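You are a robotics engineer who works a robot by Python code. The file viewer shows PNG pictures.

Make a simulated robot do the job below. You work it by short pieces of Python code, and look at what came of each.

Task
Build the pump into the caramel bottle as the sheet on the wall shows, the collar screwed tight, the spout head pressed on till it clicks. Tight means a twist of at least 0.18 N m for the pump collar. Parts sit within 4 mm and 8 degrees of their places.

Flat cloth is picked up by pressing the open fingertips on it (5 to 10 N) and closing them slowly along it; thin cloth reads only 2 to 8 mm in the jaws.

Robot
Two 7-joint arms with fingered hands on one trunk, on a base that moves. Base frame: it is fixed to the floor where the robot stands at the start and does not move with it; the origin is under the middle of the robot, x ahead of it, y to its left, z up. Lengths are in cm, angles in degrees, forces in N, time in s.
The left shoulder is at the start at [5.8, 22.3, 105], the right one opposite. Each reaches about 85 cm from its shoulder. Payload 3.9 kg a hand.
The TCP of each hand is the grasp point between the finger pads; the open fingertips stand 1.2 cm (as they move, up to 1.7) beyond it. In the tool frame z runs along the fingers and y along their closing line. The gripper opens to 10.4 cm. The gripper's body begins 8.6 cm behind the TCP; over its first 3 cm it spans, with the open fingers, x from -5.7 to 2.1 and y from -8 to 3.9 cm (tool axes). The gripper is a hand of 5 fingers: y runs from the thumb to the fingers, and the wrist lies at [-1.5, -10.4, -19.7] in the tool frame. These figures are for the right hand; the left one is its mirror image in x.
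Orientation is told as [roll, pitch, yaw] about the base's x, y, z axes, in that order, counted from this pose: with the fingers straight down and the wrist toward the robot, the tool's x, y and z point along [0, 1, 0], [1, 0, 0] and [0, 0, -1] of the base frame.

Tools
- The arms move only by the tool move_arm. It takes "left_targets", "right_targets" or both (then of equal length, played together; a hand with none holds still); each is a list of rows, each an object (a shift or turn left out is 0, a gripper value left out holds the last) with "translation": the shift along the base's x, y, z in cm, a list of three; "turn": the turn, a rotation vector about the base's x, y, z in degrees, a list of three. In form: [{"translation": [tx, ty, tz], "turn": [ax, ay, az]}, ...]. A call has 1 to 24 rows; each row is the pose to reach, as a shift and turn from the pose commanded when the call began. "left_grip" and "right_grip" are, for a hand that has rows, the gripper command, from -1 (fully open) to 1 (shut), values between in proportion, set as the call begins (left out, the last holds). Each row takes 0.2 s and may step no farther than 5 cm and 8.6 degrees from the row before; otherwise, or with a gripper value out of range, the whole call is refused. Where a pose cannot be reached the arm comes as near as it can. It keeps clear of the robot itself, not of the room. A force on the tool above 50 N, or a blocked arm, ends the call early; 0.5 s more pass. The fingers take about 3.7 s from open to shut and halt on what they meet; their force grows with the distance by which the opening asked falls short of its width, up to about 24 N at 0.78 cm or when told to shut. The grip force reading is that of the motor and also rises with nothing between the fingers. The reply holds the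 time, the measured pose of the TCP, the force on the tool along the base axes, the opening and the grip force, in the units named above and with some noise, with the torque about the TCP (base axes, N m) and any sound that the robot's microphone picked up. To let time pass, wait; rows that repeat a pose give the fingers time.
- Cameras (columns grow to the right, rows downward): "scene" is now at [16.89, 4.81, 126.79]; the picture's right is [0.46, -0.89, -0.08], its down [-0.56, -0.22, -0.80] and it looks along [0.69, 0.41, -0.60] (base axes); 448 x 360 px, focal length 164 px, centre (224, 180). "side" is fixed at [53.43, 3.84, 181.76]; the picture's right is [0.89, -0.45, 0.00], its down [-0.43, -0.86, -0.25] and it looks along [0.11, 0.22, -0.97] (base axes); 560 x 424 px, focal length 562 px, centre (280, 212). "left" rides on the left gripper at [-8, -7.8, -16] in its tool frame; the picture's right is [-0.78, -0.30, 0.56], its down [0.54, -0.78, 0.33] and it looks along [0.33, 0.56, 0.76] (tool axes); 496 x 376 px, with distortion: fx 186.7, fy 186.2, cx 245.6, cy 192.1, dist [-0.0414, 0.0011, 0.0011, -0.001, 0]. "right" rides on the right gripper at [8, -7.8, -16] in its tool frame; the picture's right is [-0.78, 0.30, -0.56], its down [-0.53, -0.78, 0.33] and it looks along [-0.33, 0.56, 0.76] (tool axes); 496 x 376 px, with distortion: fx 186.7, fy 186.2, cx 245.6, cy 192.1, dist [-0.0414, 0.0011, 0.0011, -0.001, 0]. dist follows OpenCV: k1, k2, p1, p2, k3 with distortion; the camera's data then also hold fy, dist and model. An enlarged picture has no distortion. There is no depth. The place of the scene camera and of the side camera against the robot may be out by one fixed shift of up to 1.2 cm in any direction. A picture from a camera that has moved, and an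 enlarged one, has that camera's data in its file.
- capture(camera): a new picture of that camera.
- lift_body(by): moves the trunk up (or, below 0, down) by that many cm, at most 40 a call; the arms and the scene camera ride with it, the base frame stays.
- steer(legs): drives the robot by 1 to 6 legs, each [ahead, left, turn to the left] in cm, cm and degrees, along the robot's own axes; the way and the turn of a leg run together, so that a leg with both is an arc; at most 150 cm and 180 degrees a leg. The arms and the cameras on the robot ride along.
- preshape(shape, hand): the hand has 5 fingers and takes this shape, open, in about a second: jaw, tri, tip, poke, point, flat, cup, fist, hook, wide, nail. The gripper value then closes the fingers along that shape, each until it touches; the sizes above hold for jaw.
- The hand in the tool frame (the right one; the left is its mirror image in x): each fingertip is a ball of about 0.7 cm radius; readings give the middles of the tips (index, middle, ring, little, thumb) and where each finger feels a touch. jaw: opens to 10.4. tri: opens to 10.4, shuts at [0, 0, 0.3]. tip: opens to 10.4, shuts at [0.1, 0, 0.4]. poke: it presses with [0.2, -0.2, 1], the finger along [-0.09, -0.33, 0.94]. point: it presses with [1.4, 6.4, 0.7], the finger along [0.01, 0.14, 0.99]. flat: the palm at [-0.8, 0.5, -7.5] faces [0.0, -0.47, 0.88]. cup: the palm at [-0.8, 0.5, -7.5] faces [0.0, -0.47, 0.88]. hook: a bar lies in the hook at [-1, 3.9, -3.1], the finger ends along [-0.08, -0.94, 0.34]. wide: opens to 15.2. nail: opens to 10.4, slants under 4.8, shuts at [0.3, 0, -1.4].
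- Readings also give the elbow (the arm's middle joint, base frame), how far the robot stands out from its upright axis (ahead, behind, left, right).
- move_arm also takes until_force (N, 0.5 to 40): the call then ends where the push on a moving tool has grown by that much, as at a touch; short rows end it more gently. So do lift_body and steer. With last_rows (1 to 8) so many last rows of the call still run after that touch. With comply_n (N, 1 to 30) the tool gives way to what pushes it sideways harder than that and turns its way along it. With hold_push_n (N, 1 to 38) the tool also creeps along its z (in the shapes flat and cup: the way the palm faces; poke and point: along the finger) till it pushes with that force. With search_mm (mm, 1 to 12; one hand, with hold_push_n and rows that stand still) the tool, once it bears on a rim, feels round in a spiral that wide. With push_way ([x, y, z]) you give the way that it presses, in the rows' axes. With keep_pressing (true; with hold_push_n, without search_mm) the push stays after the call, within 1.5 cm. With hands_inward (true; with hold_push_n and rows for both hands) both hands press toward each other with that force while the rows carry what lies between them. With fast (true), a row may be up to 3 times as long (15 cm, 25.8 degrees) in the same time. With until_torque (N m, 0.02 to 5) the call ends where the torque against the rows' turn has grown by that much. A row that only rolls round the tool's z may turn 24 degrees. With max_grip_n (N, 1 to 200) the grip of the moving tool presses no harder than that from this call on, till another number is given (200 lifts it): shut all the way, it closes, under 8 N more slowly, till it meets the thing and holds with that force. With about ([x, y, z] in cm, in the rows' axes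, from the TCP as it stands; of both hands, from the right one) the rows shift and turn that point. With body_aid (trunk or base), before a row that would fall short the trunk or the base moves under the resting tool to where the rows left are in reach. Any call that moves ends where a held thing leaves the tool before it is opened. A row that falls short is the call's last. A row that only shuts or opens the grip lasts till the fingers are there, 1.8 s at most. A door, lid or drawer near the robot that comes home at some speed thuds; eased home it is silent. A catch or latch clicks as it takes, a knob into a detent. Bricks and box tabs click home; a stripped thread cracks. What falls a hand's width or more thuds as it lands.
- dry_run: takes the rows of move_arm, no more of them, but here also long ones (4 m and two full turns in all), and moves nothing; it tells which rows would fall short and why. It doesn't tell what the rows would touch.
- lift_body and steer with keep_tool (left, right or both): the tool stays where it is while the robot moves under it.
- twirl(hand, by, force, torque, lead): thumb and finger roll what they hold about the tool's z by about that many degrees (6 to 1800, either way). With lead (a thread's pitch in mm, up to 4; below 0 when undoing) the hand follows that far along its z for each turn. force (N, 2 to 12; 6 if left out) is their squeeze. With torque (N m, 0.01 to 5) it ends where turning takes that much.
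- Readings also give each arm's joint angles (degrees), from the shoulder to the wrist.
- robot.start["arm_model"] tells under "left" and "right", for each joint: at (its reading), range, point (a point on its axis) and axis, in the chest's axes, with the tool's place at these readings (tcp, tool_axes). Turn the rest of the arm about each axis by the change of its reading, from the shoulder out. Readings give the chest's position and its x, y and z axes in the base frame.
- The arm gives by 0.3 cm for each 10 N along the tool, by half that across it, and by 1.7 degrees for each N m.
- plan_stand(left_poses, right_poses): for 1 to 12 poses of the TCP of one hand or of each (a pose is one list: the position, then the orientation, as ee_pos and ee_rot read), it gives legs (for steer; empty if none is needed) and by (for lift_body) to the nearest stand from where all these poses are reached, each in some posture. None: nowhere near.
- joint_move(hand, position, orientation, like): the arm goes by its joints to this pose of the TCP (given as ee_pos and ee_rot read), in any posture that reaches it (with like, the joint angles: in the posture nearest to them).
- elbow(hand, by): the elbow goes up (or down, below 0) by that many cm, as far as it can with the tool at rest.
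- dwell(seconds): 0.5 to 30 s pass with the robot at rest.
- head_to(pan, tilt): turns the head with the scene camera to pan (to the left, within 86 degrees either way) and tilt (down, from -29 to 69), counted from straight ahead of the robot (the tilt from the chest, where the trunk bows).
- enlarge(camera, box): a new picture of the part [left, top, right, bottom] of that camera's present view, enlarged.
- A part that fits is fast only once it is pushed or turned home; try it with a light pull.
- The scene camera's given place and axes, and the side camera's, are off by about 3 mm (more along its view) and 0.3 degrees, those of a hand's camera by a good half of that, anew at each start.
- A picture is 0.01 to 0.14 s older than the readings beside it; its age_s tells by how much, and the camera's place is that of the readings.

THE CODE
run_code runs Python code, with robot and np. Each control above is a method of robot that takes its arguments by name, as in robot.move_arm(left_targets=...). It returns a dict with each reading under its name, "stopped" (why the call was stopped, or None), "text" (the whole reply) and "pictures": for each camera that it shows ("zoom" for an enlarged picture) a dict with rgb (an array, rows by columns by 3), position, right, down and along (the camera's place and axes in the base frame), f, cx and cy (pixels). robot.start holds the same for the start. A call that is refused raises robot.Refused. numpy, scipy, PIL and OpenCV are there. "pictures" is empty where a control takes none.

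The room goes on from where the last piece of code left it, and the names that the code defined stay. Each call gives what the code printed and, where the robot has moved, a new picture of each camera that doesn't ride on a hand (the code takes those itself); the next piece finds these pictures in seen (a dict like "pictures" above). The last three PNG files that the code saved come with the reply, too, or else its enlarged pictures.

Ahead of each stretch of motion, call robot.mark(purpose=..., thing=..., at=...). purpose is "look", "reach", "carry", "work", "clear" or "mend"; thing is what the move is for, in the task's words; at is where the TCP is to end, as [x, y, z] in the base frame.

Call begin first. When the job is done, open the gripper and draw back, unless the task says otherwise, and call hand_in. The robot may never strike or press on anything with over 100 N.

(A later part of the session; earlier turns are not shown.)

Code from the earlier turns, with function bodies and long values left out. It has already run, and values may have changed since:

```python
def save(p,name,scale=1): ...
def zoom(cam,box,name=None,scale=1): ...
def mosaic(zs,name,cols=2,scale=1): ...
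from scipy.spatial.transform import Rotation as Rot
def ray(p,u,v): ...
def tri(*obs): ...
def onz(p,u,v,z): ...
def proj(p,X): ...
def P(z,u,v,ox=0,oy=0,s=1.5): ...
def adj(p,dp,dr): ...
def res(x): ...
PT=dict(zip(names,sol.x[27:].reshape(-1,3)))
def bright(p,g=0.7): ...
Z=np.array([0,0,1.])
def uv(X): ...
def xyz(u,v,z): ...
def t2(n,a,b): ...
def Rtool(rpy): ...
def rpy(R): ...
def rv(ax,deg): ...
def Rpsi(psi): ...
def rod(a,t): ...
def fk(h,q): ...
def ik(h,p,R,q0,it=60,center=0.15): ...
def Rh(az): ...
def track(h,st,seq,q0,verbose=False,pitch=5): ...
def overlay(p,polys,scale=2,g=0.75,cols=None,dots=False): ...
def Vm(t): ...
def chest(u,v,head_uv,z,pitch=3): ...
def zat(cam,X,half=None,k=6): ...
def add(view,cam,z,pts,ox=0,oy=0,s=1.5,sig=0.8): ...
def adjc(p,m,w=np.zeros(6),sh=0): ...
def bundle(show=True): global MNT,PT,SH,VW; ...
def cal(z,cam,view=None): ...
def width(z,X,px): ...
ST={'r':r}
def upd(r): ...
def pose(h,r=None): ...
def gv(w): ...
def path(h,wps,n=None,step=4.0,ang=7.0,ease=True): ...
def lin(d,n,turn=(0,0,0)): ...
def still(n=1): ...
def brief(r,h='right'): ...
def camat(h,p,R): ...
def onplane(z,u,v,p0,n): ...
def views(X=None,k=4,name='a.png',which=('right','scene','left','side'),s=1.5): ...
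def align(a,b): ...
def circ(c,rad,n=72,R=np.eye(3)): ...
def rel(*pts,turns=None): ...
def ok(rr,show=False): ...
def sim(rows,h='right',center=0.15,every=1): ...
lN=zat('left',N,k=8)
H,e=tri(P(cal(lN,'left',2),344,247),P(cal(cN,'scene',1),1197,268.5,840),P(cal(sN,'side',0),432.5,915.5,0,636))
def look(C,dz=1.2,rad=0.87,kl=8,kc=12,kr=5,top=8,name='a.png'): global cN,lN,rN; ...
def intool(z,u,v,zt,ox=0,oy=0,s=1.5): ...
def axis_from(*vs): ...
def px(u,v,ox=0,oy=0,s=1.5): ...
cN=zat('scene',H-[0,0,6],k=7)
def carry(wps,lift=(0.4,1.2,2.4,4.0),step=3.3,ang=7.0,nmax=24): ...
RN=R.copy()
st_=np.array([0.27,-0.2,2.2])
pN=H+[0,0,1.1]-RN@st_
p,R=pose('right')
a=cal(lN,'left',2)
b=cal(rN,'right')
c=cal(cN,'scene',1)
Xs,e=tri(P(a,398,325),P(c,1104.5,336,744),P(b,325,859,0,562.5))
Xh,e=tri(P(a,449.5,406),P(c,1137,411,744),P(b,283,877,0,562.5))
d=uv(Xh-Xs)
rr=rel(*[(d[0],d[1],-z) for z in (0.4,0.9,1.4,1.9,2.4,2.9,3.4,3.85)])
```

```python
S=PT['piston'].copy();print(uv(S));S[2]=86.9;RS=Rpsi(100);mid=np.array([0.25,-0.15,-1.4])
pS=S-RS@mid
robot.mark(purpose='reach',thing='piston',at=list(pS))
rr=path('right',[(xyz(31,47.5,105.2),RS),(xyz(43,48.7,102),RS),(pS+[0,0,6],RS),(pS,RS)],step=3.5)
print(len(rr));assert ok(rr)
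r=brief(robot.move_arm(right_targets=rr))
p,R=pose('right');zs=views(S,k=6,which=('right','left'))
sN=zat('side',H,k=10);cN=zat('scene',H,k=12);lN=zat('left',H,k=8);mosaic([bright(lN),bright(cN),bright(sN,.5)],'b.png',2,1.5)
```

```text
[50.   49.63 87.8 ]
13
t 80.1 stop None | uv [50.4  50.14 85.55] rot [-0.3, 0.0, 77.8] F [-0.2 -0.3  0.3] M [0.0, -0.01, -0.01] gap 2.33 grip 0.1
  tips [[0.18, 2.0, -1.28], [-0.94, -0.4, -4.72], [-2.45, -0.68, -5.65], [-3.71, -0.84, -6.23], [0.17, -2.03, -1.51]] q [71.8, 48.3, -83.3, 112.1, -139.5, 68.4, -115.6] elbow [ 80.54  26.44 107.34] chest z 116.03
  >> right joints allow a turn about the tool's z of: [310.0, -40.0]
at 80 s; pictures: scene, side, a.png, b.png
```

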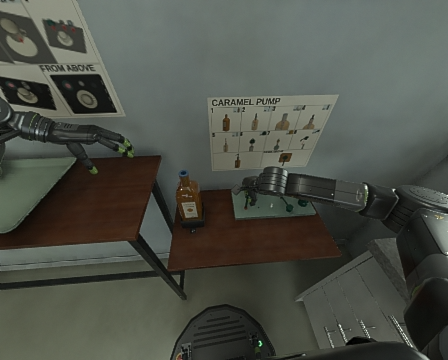

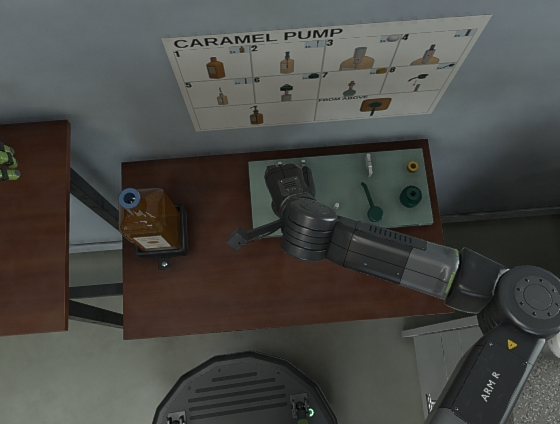

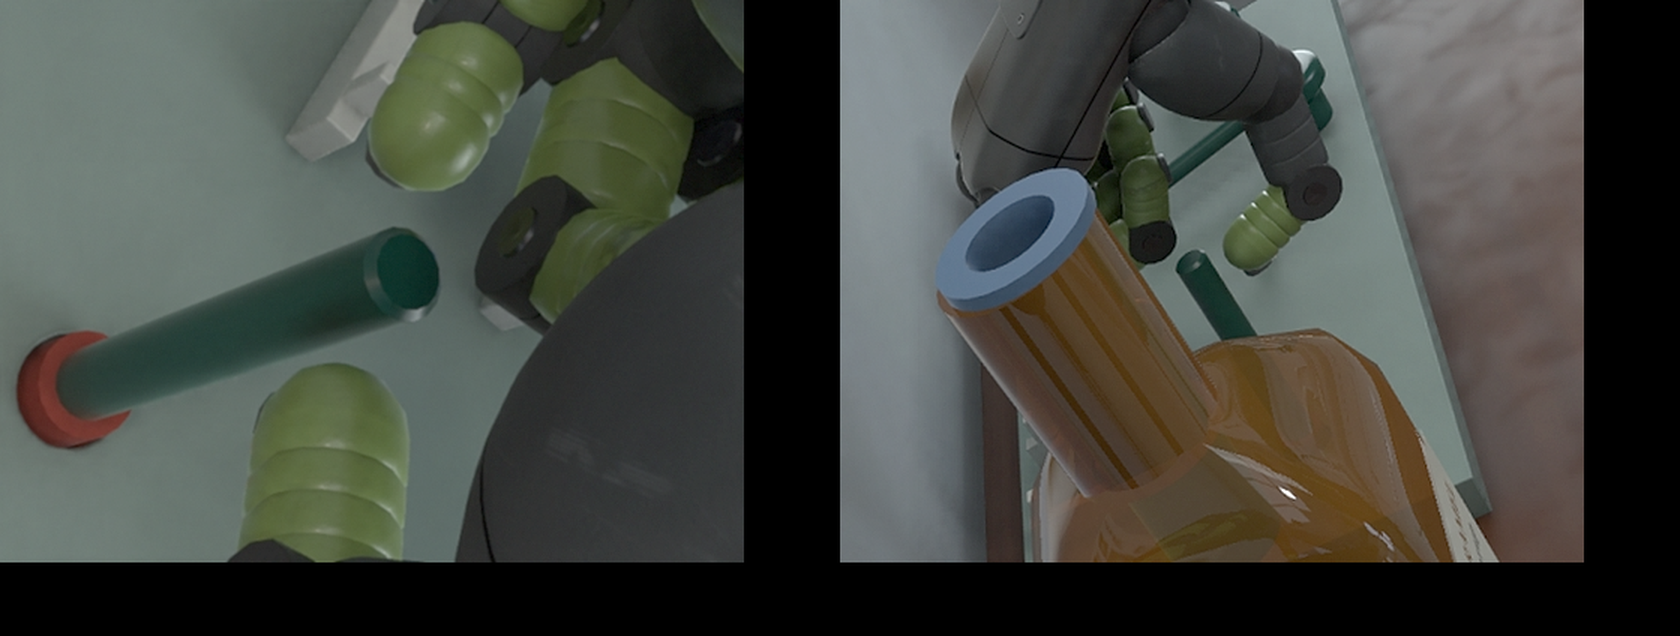

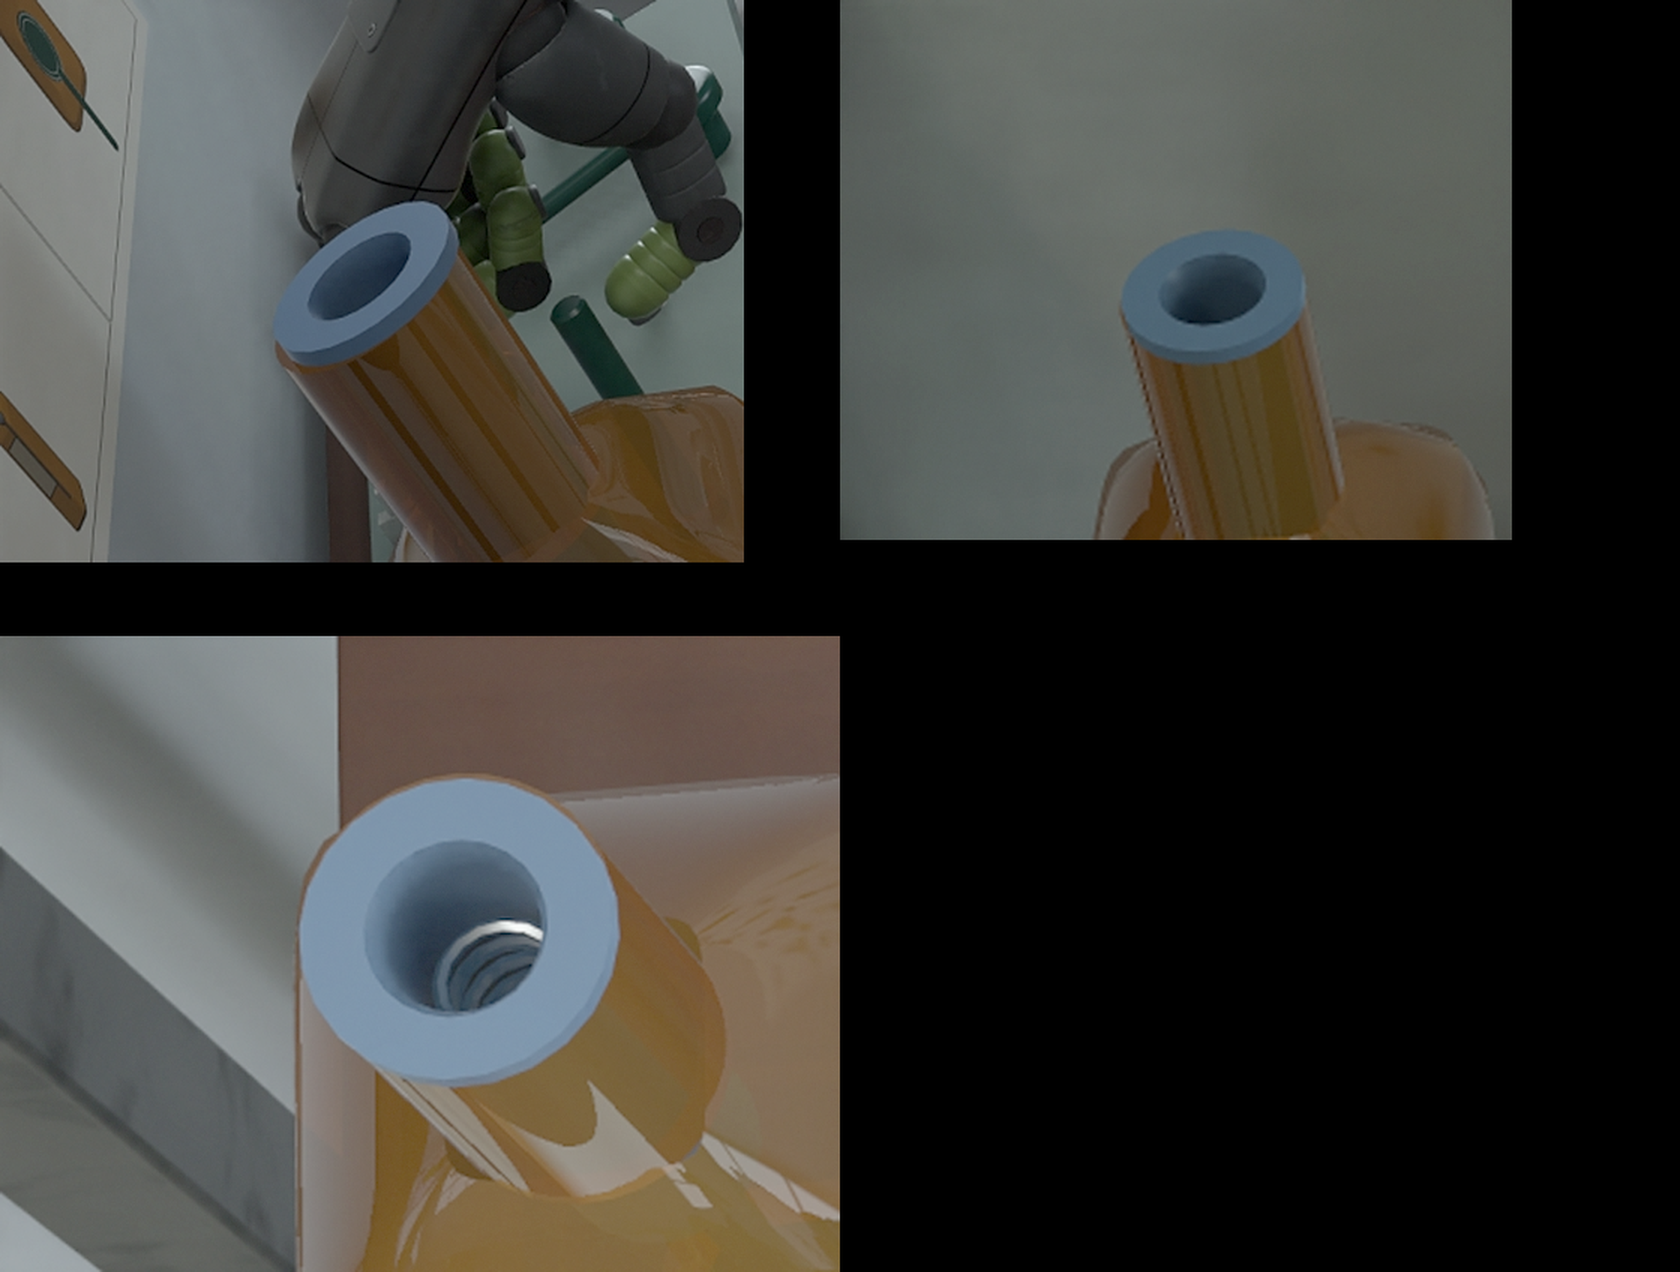

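```python
H,e=tri(P(cal(lN,'left',2),358.5,277),P(cal(cN,'scene',1),1213,289.5,840),P(cal(sN,'side',0),455.5,928.5,0,636));print('bore',uv(H),e)
z=zs['right']
zt=p[2]-87.8
print('stem top',intool(z,408,272,zt),'index',intool(z,428,124,-1.3),'thumb',intool(z,332,437,-1.51))
print('base',intool(z,86,385,p[2]-79.6-0.5))
X,e=tri(P(cal(z,'right'),408,272),P(cal(zs['left'],'left',2),1190.5,261,840));print(R.T@(X-p),e)
```

```text
bore [ 27.99  47.24 103.66] [0.05 0.01 0.05]
stem top [ 0.48 -0.51 -2.25] index [ 0.33  1.79 -1.3 ] thumb [ 0.32 -2.19 -1.51]
base [ 0.57 -0.54  5.45]
[ 0.31 -0.33 -1.97] [0.02 0.02]
at 80 s; pictures: none, as the robot has not moved
```

```python
d=uv(R@np.array([0.06,-0.2,0.1]))
r=brief(robot.move_arm(right_targets=rel(*[d]*7),right_grip=1,max_grip_n=7))
p,R=pose('right');zs=views(S,k=6,which=('right','left'))
```

```text
t 82.0 stop None | uv [50.34 49.92 85.45] rot [-0.3, 0.0, 77.8] F [0.52 0.32 0.3 ] M [0.05, 0.02, -0.02] gap 0.41 grip 6.6
  tips [[0.36, 0.75, -1.25], [-0.87, -0.38, -5.52], [-2.45, -0.71, -6.15], [-3.57, -0.75, -6.82], [0.27, -1.33, -1.47]] q [71.6, 48.4, -83.4, 112.5, -139.9, 68.5, -115.2] elbow [ 80.57  26.25 107.59] chest z 116.03
  >> right_mean force: [-0.14, 0.25, 0.13]
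  >> right_touch: [[0.32, 0.31, -1.03], -, -, -, [0.32, -0.65, -1.53]]
  >> right joints allow a turn about the tool's z of: [310.0, -40.0]
at 82 s; pictures: scene, side, a.png
```

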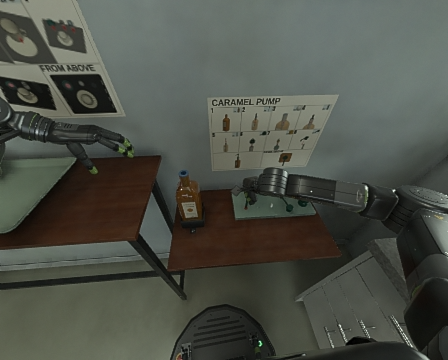

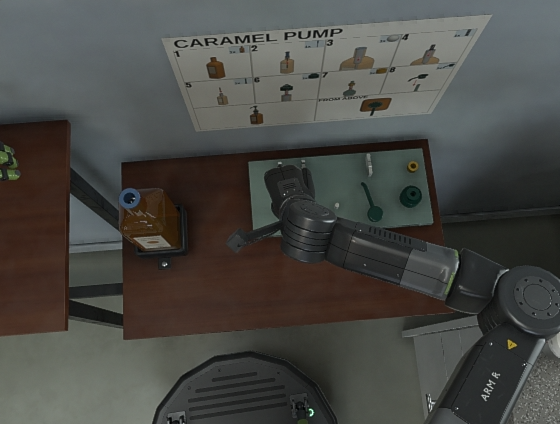

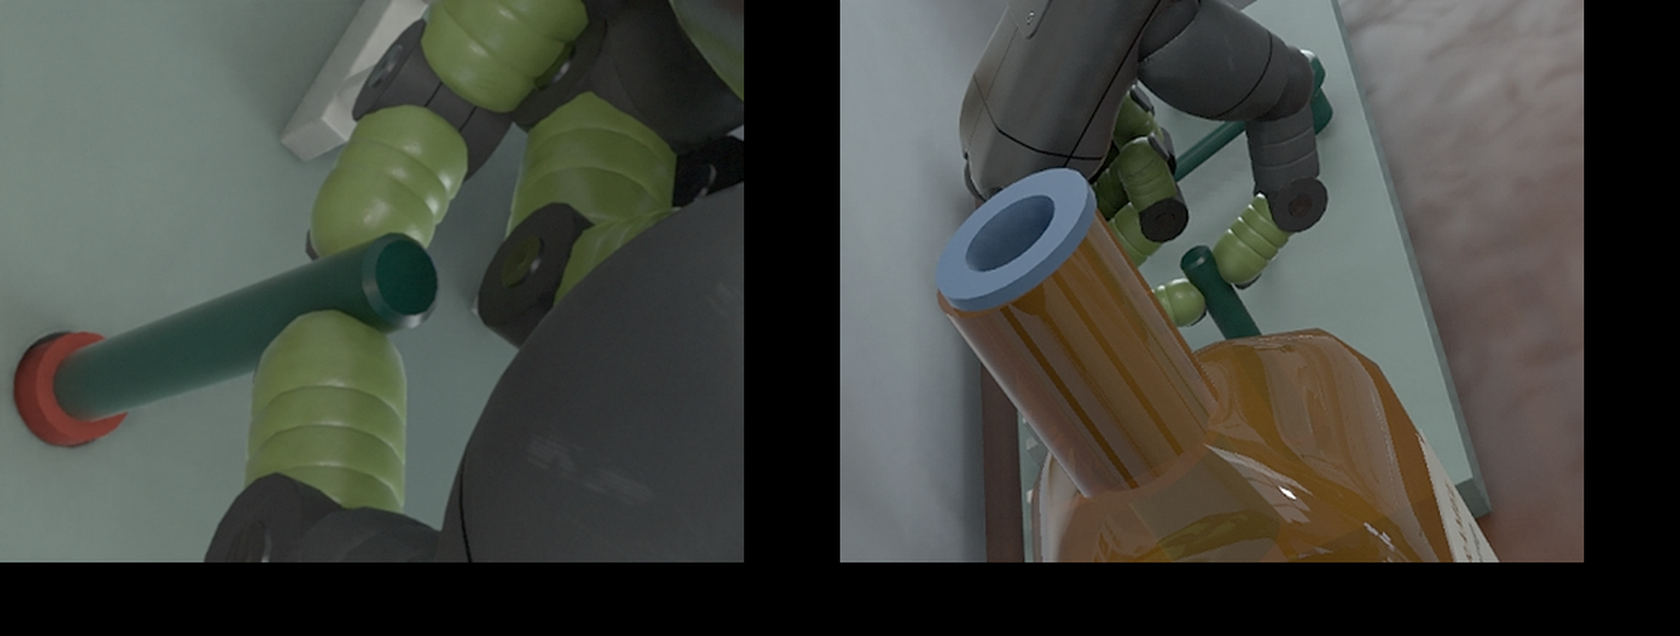

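```python
robot.mark(purpose='carry',thing='piston',at=list(H+[0,0,4.5]))
r=brief(robot.move_arm(right_targets=rel(*[(0,0,z) for z in (.3,.8,1.5,2.5,4,5.5,6.5)])))
p,R=pose('right');zs=views(p-[0,0,2.5],k=4,which=('right','scene','left'))
```

```text
t 84.0 stop None | uv [50.25 49.83 92.11] rot [-0.3, 0.0, 77.8] F [-0.5   0.98  0.7 ] M [-0.02, -0.02, 0.02] gap 0.41 grip 7.0
  tips [[0.36, 0.75, -1.25], [-0.81, -0.2, -5.87], [-2.57, -0.5, -6.55], [-3.65, -0.6, -7.08], [0.27, -1.33, -1.47]] q [78.2, 49.1, -79.7, 115.5, -131.5, 74.9, -117.7] elbow [ 81.    26.9  110.17] chest z 116.03
  >> right_touch: [[0.29, 0.29, -1.34], -, -, -, [0.33, -0.71, -1.51]]
  >> right joints allow a turn about the tool's z of: [310.0, -40.0]
at 84 s; pictures: scene, side, a.png
```

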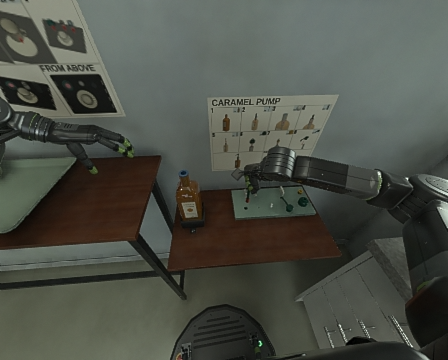

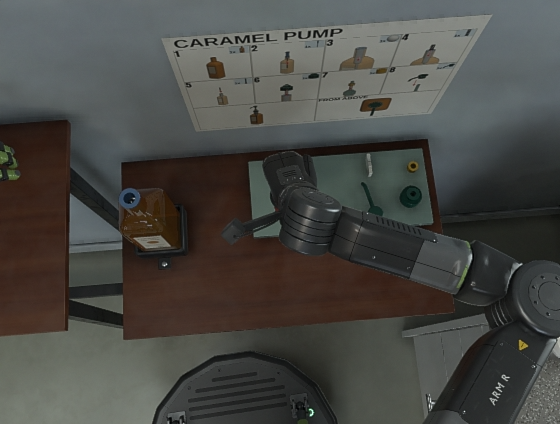

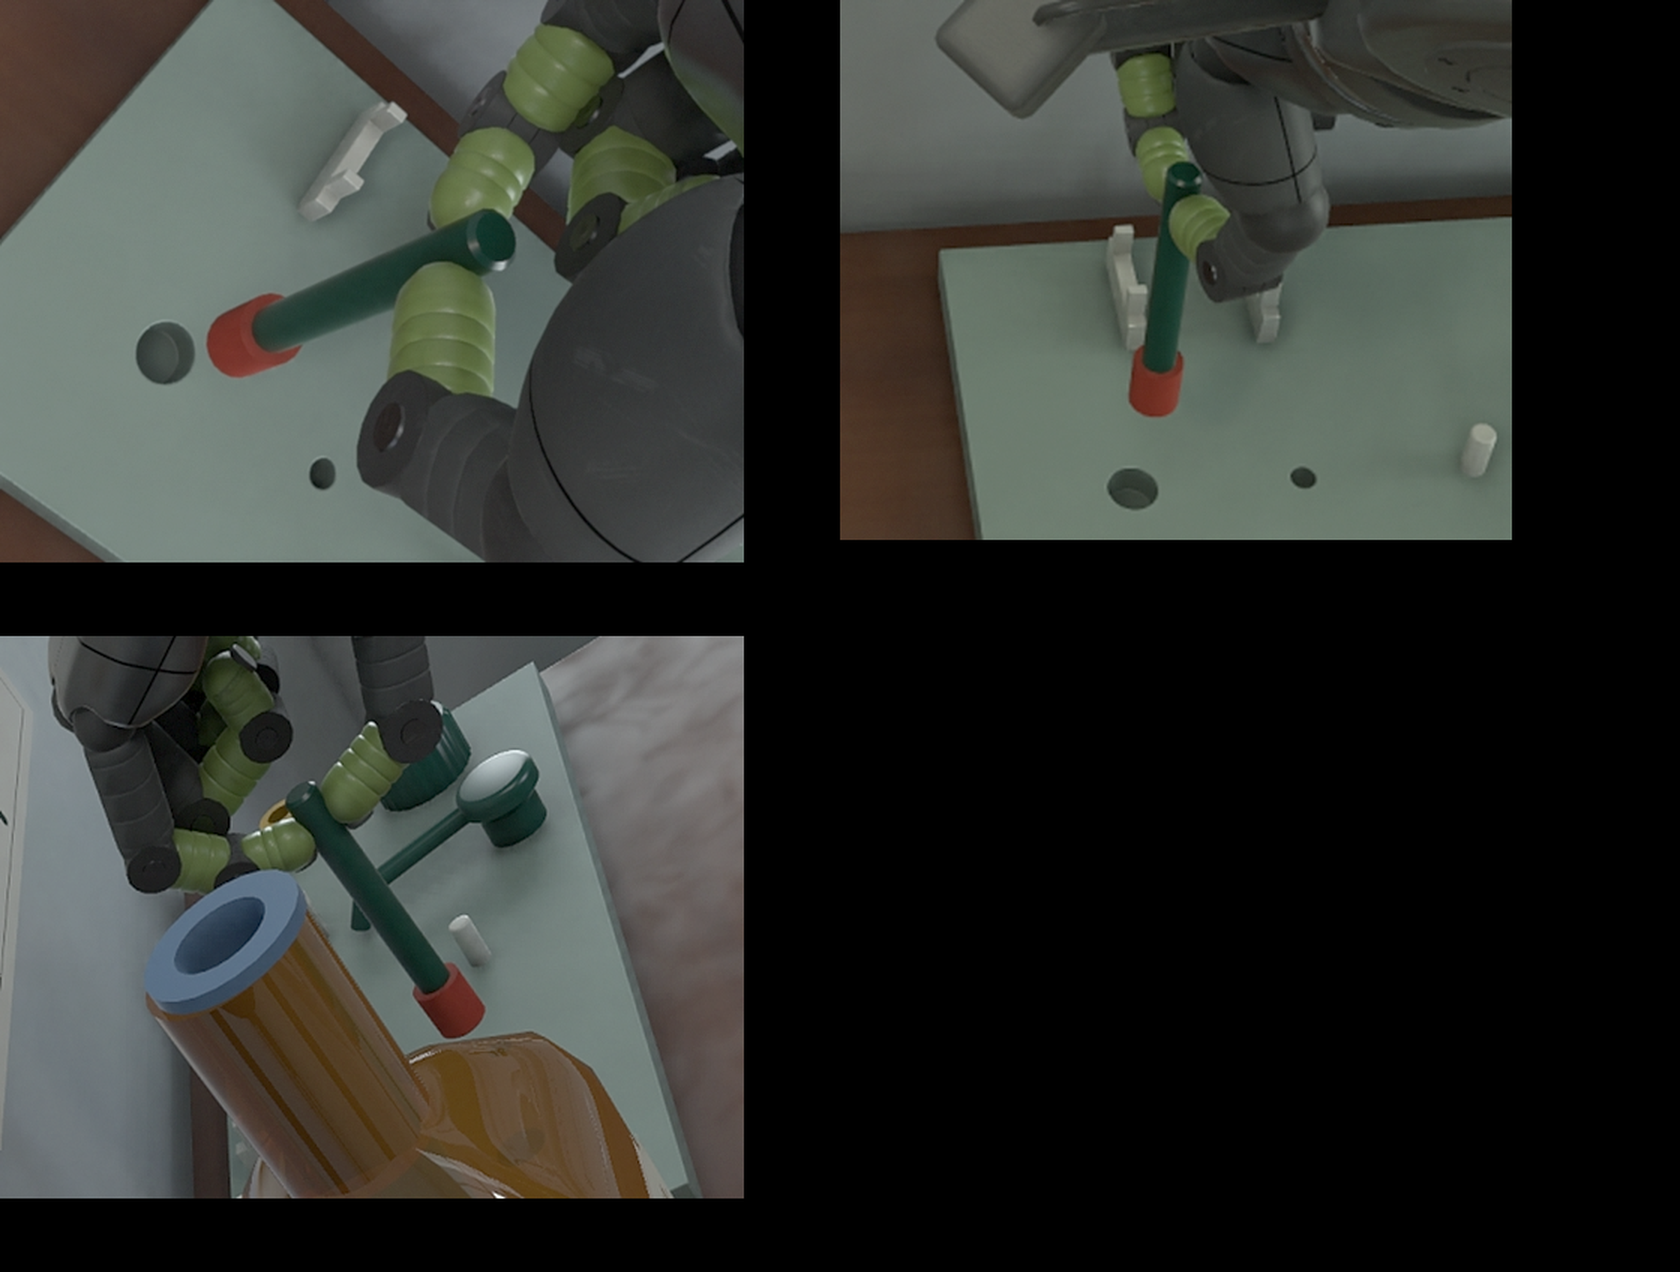

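```python
a=cal(zs['left'],'left',2);b=cal(zs['right'],'right');c=cal(zs['scene'],'scene',1)
Xt,e1=tri(P(b,495,239),P(c,1183.5,175,840),P(a,301,794,0,636));Xb,e2=tri(P(b,239,340),P(c,1153.5,397,840),P(a,462,1017,0,636))
print(uv(Xt),e1,uv(Xb),e2,np.linalg.norm(Xt-Xb),R.T@(Xt-p),R.T@(Xb-p))
bt=R.T@(Xb-p);RN=align(Xt-Xb,Z)@R;print(rpy(RN))
pN=H+[0,0,1.0]-RN@bt
rr=path('right',[(xyz(47,49.3,102),RN),(xyz(36,47.9,112),RN),(pN,RN)],step=2.8)
print(len(rr));assert ok(rr)
r=brief(robot.move_arm(right_targets=rr))
p,R=pose('right');look(H,dz=2,top=11)
```

```text
[49.95 49.53 94.17] [0.07 0.05 0.02] [49.97 49.08 84.95] [0.06 0.04 0.03] 9.237998935185487 [ 0.33 -0.24 -2.07] [ 0.44 -0.69  7.16]
[-0.67 -2.74 77.81]
15
t 88.3 stop None | uv [ 28.47  47.46 111.58] rot [-0.5, -2.9, 77.9] F [-0.17  0.15 -0.7 ] M [-0.01, -0.01, -0.01] gap 0.41 grip 7.2
  tips [[0.36, 0.75, -1.25], [-0.81, -0.2, -5.87], [-2.57, -0.5, -6.55], [-3.65, -0.6, -7.08], [0.27, -1.33, -1.47]] q [105.5, 10.9, -77.0, 95.4, -115.6, 95.4, -105.7] elbow [ 61.05  34.89 123.52] chest z 115.92
  >> right_touch: [[0.29, 0.27, -1.29], -, -, -, [0.28, -0.71, -1.5]]
  >> right joints allow a turn about the tool's z of: [90.0, -50.0]
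at 88 s; pictures: scene, side, a.png
```

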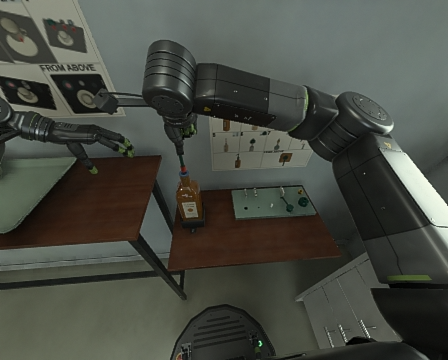

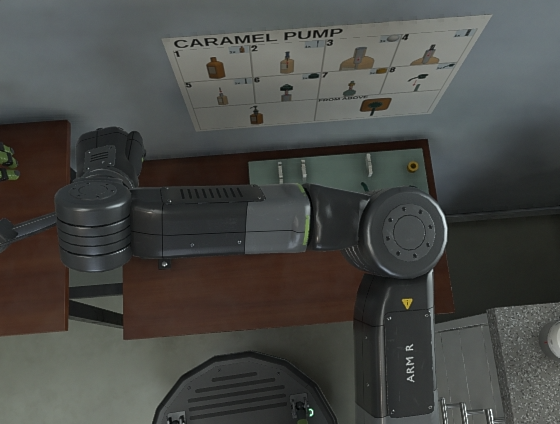

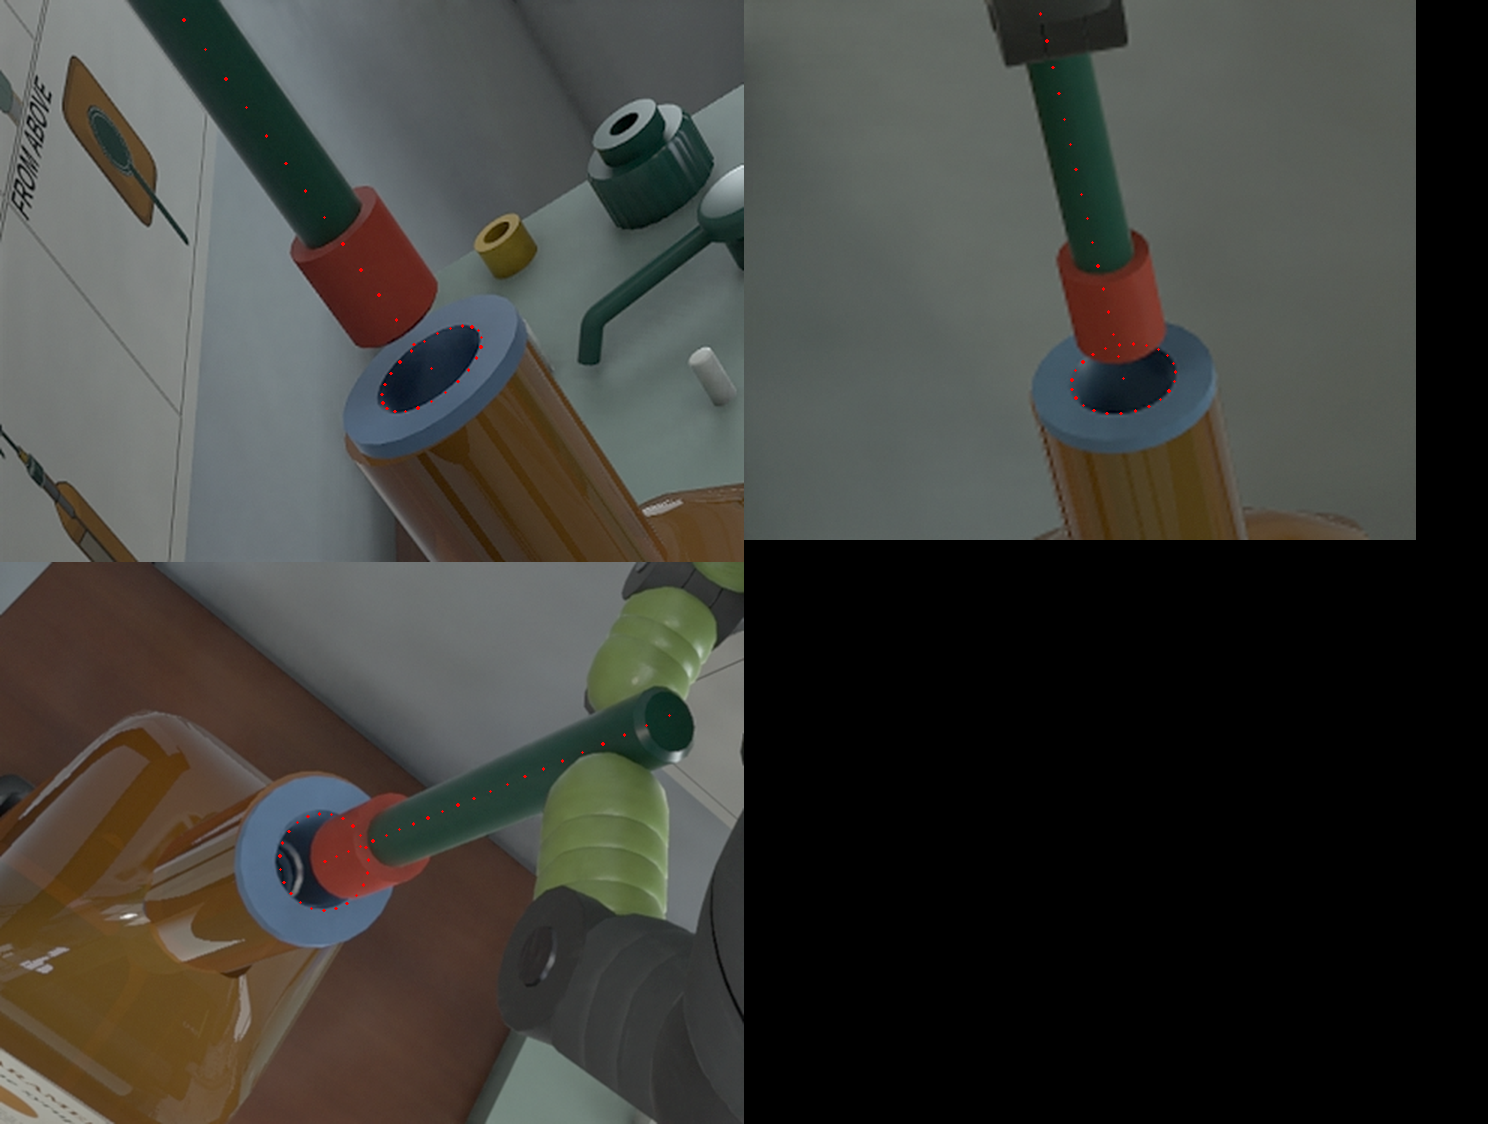

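```python
a=cal(lN,'left',2);b=cal(rN,'right');c=cal(cN,'scene',1)
Xs,e=tri(P(a,395,313),P(c,1120.5,334,744),P(b,350,853,0,562.5));print(uv(Xs),e)
Xh,e=tri(P(a,429.5,368.5),P(c,1123.5,379,744),P(b,321,860,0,562.5));print(uv(Xh),e,uv(Xs-Xh))
d=uv(Xh-Xs);assert np.abs(d[:2]).max()<0.25
rr=rel(*[(d[0],d[1],-z) for z in (0.35,0.7,1.0,1.3,1.7,2.1,2.5,2.8,3.05,3.25)])
r=brief(robot.move_arm(right_targets=rr,until_force=1.5))
p,R=pose('right');look(H,dz=2,top=11)
```

```text
[ 28.07  47.22 104.7 ] [0.03 0.04 0.05]
[ 27.95  47.23 103.67] [0.03 0.03 0.04] [ 0.12 -0.01  1.03]
t 90.9 stop stopped in row 10 (right hand): the force on the tool changed by as much as was asked; the commanded pose now lies on the row's line, as far along as the tool got | uv [ 28.11  47.6  108.88] rot [-0.5, -2.9, 77.9] F [ 0.45 -0.04  0.1 ] M [0.0, 0.03, 0.01] gap 0.43 grip 6.8
  tips [[0.36, 0.75, -1.25], [-0.81, -0.2, -5.87], [-2.57, -0.5, -6.55], [-3.65, -0.6, -7.08], [0.27, -1.33, -1.47]] q [103.1, 11.1, -79.2, 97.2, -118.0, 93.7, -103.7] elbow [ 61.25  35.41 121.64] chest z 115.92
  >> right_touch: [[0.28, 0.27, -1.31], -, -, -, [0.3, -0.7, -1.41]]
  >> right joints allow a turn about the tool's z of: [90.0, -50.0]
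  >> stopped in row 10 (right hand): the force on the tool changed by as much as was asked; the commanded pose now lies on the row's line, as far along as the tool got
at 91 s; pictures: scene, side, a.png
```

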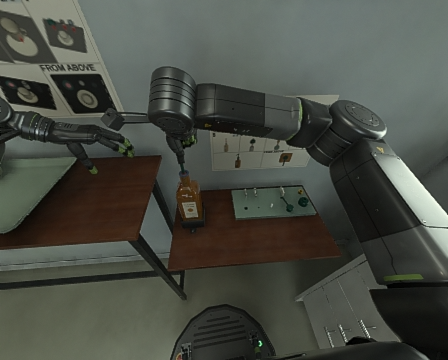

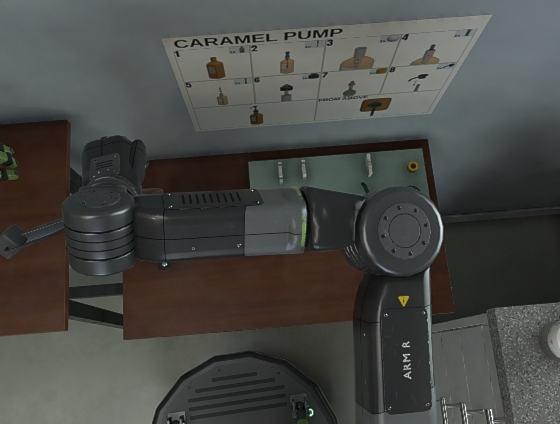

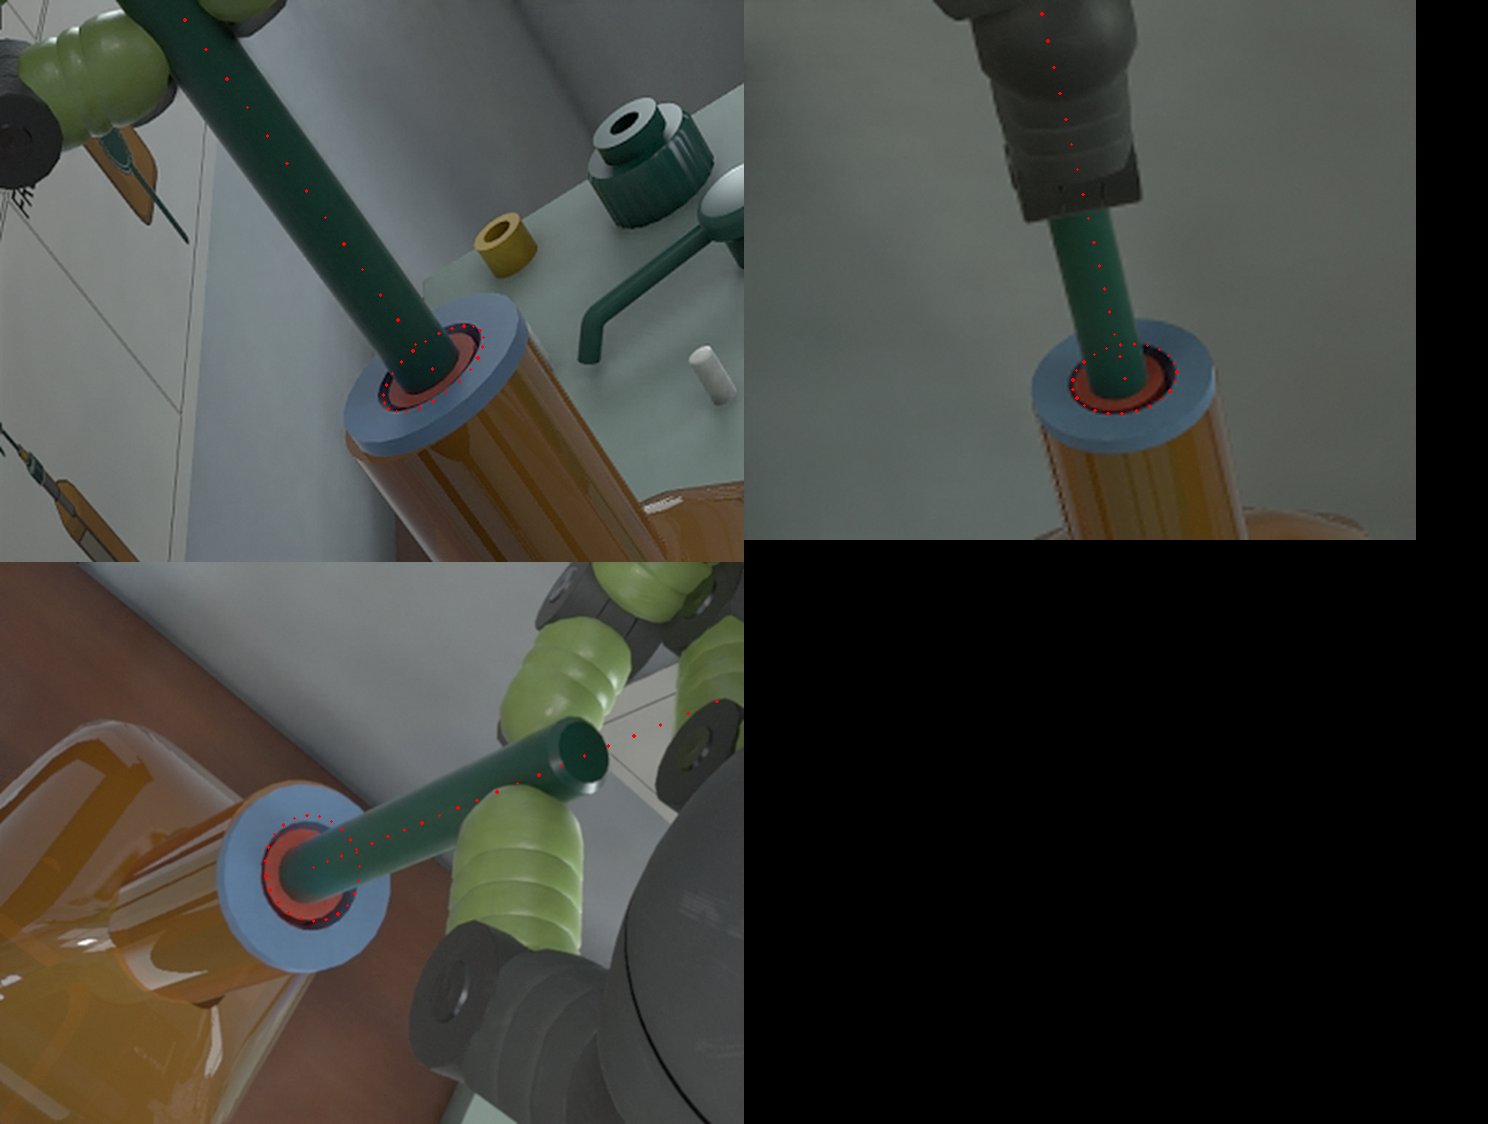

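```python
robot.mark(purpose='clear',thing='piston',at=list(xyz(45,46,108)))
r=brief(robot.move_arm(right_targets=still(1),right_grip=gv(3.0)))
look(H,dz=4,kl=5,kc=8,kr=4,top=11)
C=PT['collar'].copy();print(uv(C))
for psi in (130,120):
    RC=Rpsi(psi);rr=path('right',[(xyz(45,46,110),Rpsi(110)),(C+[0,0,6],RC),(C-[0,0,1.5],RC)]);print(psi,ok(rr));sim(rr,center=.02,every=4)
```

```text
t 92.7 stop None | uv [ 28.14  47.59 108.89] rot [-0.5, -2.9, 77.9] F [-0.45  0.04  0.2 ] M [0.0, 0.02, 0.0] gap 3.01 grip 0.1
  tips [[0.15, 2.38, -1.35], [-0.79, -0.28, -4.79], [-2.49, -0.68, -5.6], [-3.61, -0.88, -6.32], [0.14, -2.3, -1.54]] q [103.1, 11.1, -79.2, 97.2, -118.0, 93.8, -103.7] elbow [ 61.25  35.41 121.64] chest z 115.92
  >> right_mean force: [0.13, 0.18, 0.29]
  >> right joints allow a turn about the tool's z of: [90.0, -50.0]
[75.08 50.23 82.68]
right hand would fall short: row 12, 13, 14, 15, 16, 17, 18, 19 (row 12: joint 7 at its end (1 is at the shoulder); short by 2.8 cm and 3.0 degrees; another posture of the arm reaches the last pose; with body_aid the robot looks for a place from which the rows are in reach)
right fingertips at the last pose, as now bent (base frame): [[87.5, 20.6, 82.4], [89.3, 18.5, 85.9], [91.0, 18.6, 86.7], [92.1, 18.9, 87.4], [89.0, 16.2, 82.7]]
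130 False
[ 29.4  47.4 109.1] [ 105.   14.  -81.   99. -116.   92. -104.] 0.0 23 elb [ 63.  35. 123.] counter 37.5
[ 43.4  46.  110. ] [ 107.   41.  -80.  114. -104.   84. -121.] 0.0 30 elb [ 77.  30. 123.] counter 31.6
[ 57.9  47.4 106.5] [ 101.   65.  -80.  114.  -95.   71. -154.] 0.0 18 elb [ 87.  20. 118.] counter 26.9
[70.1 49.3 98.1] [  86.   77.  -78.  101.  -84.   59. -172.] 5.1 0 elb [ 90.  14. 115.] counter 23.6
[75.1 50.2 84.6] [  47.   71.  -51.   86.  -83.   52. -172.] 11.1 0 elb [ 89.  14. 108.] counter 16.6
[75.1 50.2 81.2] [  38.   67.  -41.   83.  -88.   53. -172.] 11.8 0 elb [ 88.  14. 105.] counter 13.5
right hand would fall short: row 13, 14, 15, 16, 17, 18, 19 (row 13: joint 7 at its end (1 is at the shoulder); short by 2.6 cm and 1.0 degrees; another posture of the arm reaches the last pose; with body_aid the robot looks for a place from which the rows are in reach)
right fingertips at the last pose, as now bent (base frame): [[87.9, 20.7, 82.4], [89.3, 18.3, 85.9], [91.0, 18.2, 86.7], [92.1, 18.2, 87.4], [88.6, 16.2, 82.7]]
120 False
[ 29.4  47.4 109.1] [ 105.   14.  -81.   99. -116.   92. -104.] 0.0 23 elb [ 63.  35. 123.] counter 37.5
[ 43.4  46.  110. ] [ 107.   41.  -80.  114. -104.   84. -121.] 0.0 30 elb [ 77.  30. 123.] counter 31.5
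[ 57.9  47.4 106.5] [ 102.   65.  -81.  115.  -98.   72. -149.] 0.0 23 elb [ 87.  20. 119.] counter 27.1
[70.1 49.3 98.1] [  91.   78.  -85.  105.  -90.   57. -172.] 1.7 0 elb [ 90.  14. 116.] counter 24.3
[75.1 50.2 84.6] [  68.   77.  -80.   92.  -86.   40. -172.] 6.5 0 elb [ 89.  14. 112.] counter 20.6
[75.1 50.2 81.2] [  59.   74.  -74.   89.  -88.   37. -172.] 6.9 0 elb [ 89.  14. 110.] counter 18.8
at 93 s; pictures: scene, side, a.png
```

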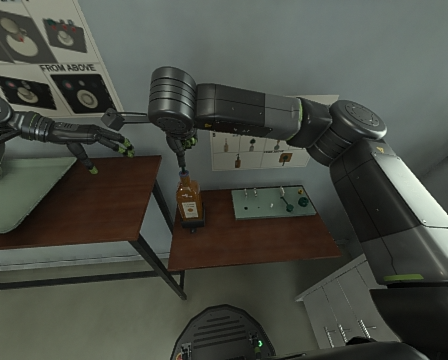

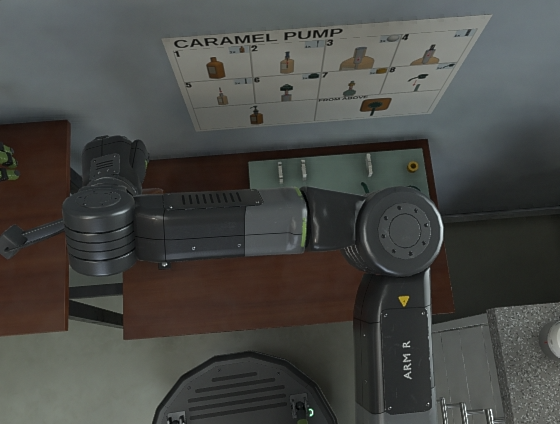

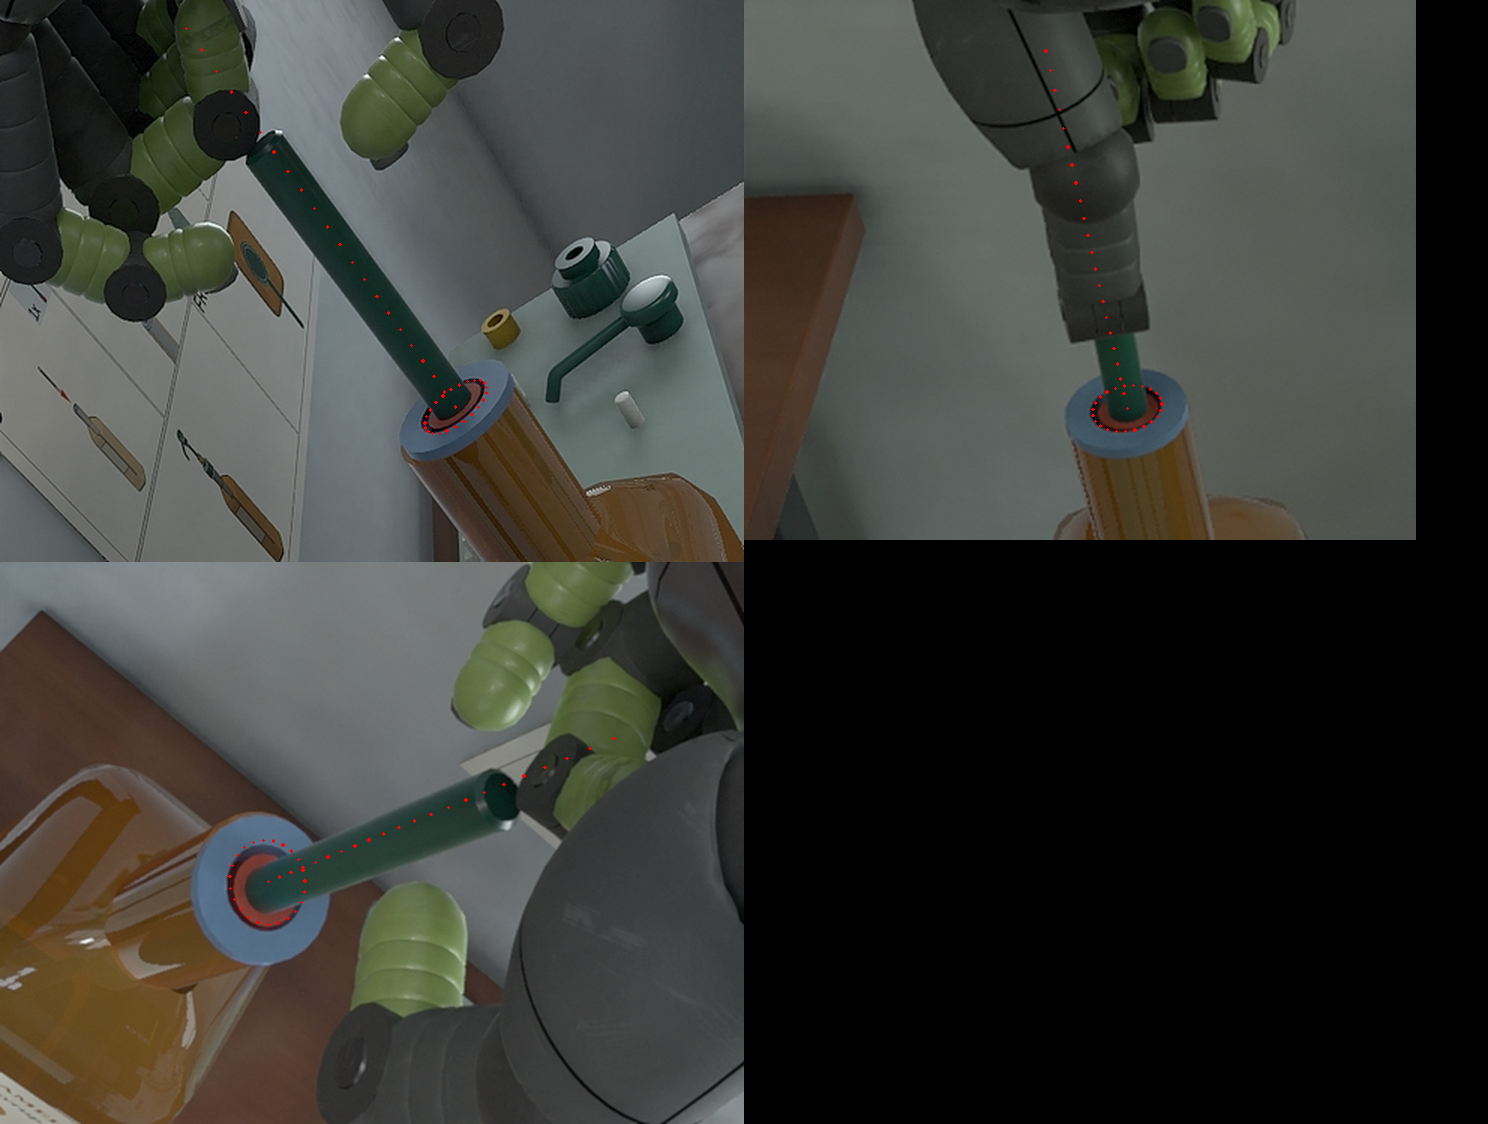

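```python
RC=Rpsi(52)
robot.mark(purpose='reach',thing='pump collar',at=list(C-[0,0,1.1]))
p,R=pose('right')
rr=carry([(xyz(36,47.5,112.5),Rpsi(95)),(xyz(62,49,103),Rpsi(65)),(C+[0,0,7],RC)],lift=(0.7,2.2),step=4)
print(len(rr));assert ok(rr);assert ok(path('right',[(xyz(62,49,103),Rpsi(65)),(C+[0,0,7],RC),(C-[0,0,1.5],RC)]))
upd(robot.move_arm(right_targets=rr))
r=brief(robot.preshape(shape='tri',hand='right'))
p,R=pose('right')
rC=zat('right',C,k=5);cC2=zat('scene',C,k=12);lC2=zat('left',C,k=14)
cs=[circ(C,.55,20),circ(C,1.2,30),circ(C-[0,0,1],1.2,30),circ(C-[0,0,1],1.95,40),circ([*C[:2],79.6],1.95,40)]
mosaic([overlay(cal(z,c,v),cs,1.5,dots=True) for z,c,v in((rC,'right',None),(cC2,'scene',1),(lC2,'left',2))],'a.png',2)
T0=H+[0,0,7.4]
lT=zat('left',T0-[0,0,3],k=7);cT=zat('scene',T0-[0,0,3],k=11);sT=zat('side',T0-[0,0,3],k=9)
mosaic([bright(lT),bright(cT),bright(sT,.6)],'b.png',2,1.5)
```

```text
18
t 97.7 stop None | uv [75.09 50.17 89.69] rot [0.1, 0.2, 30.2] F [0.48 0.41 0.  ] M [-0.01, -0.04, -0.04] gap 9.32 grip 0.1
  tips [[0.83, 5.73, 0.36], [-0.88, 5.17, 0.37], [-2.44, -0.69, -5.51], [-3.54, -0.73, -6.28], [0.05, -5.8, 0.24]] q [79.6, 71.1, -85.5, 108.9, -133.7, 78.4, -94.9] elbow [ 88.46  16.92 112.83] chest z 115.96
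at 98 s; pictures: scene, side, a.png, b.png
```

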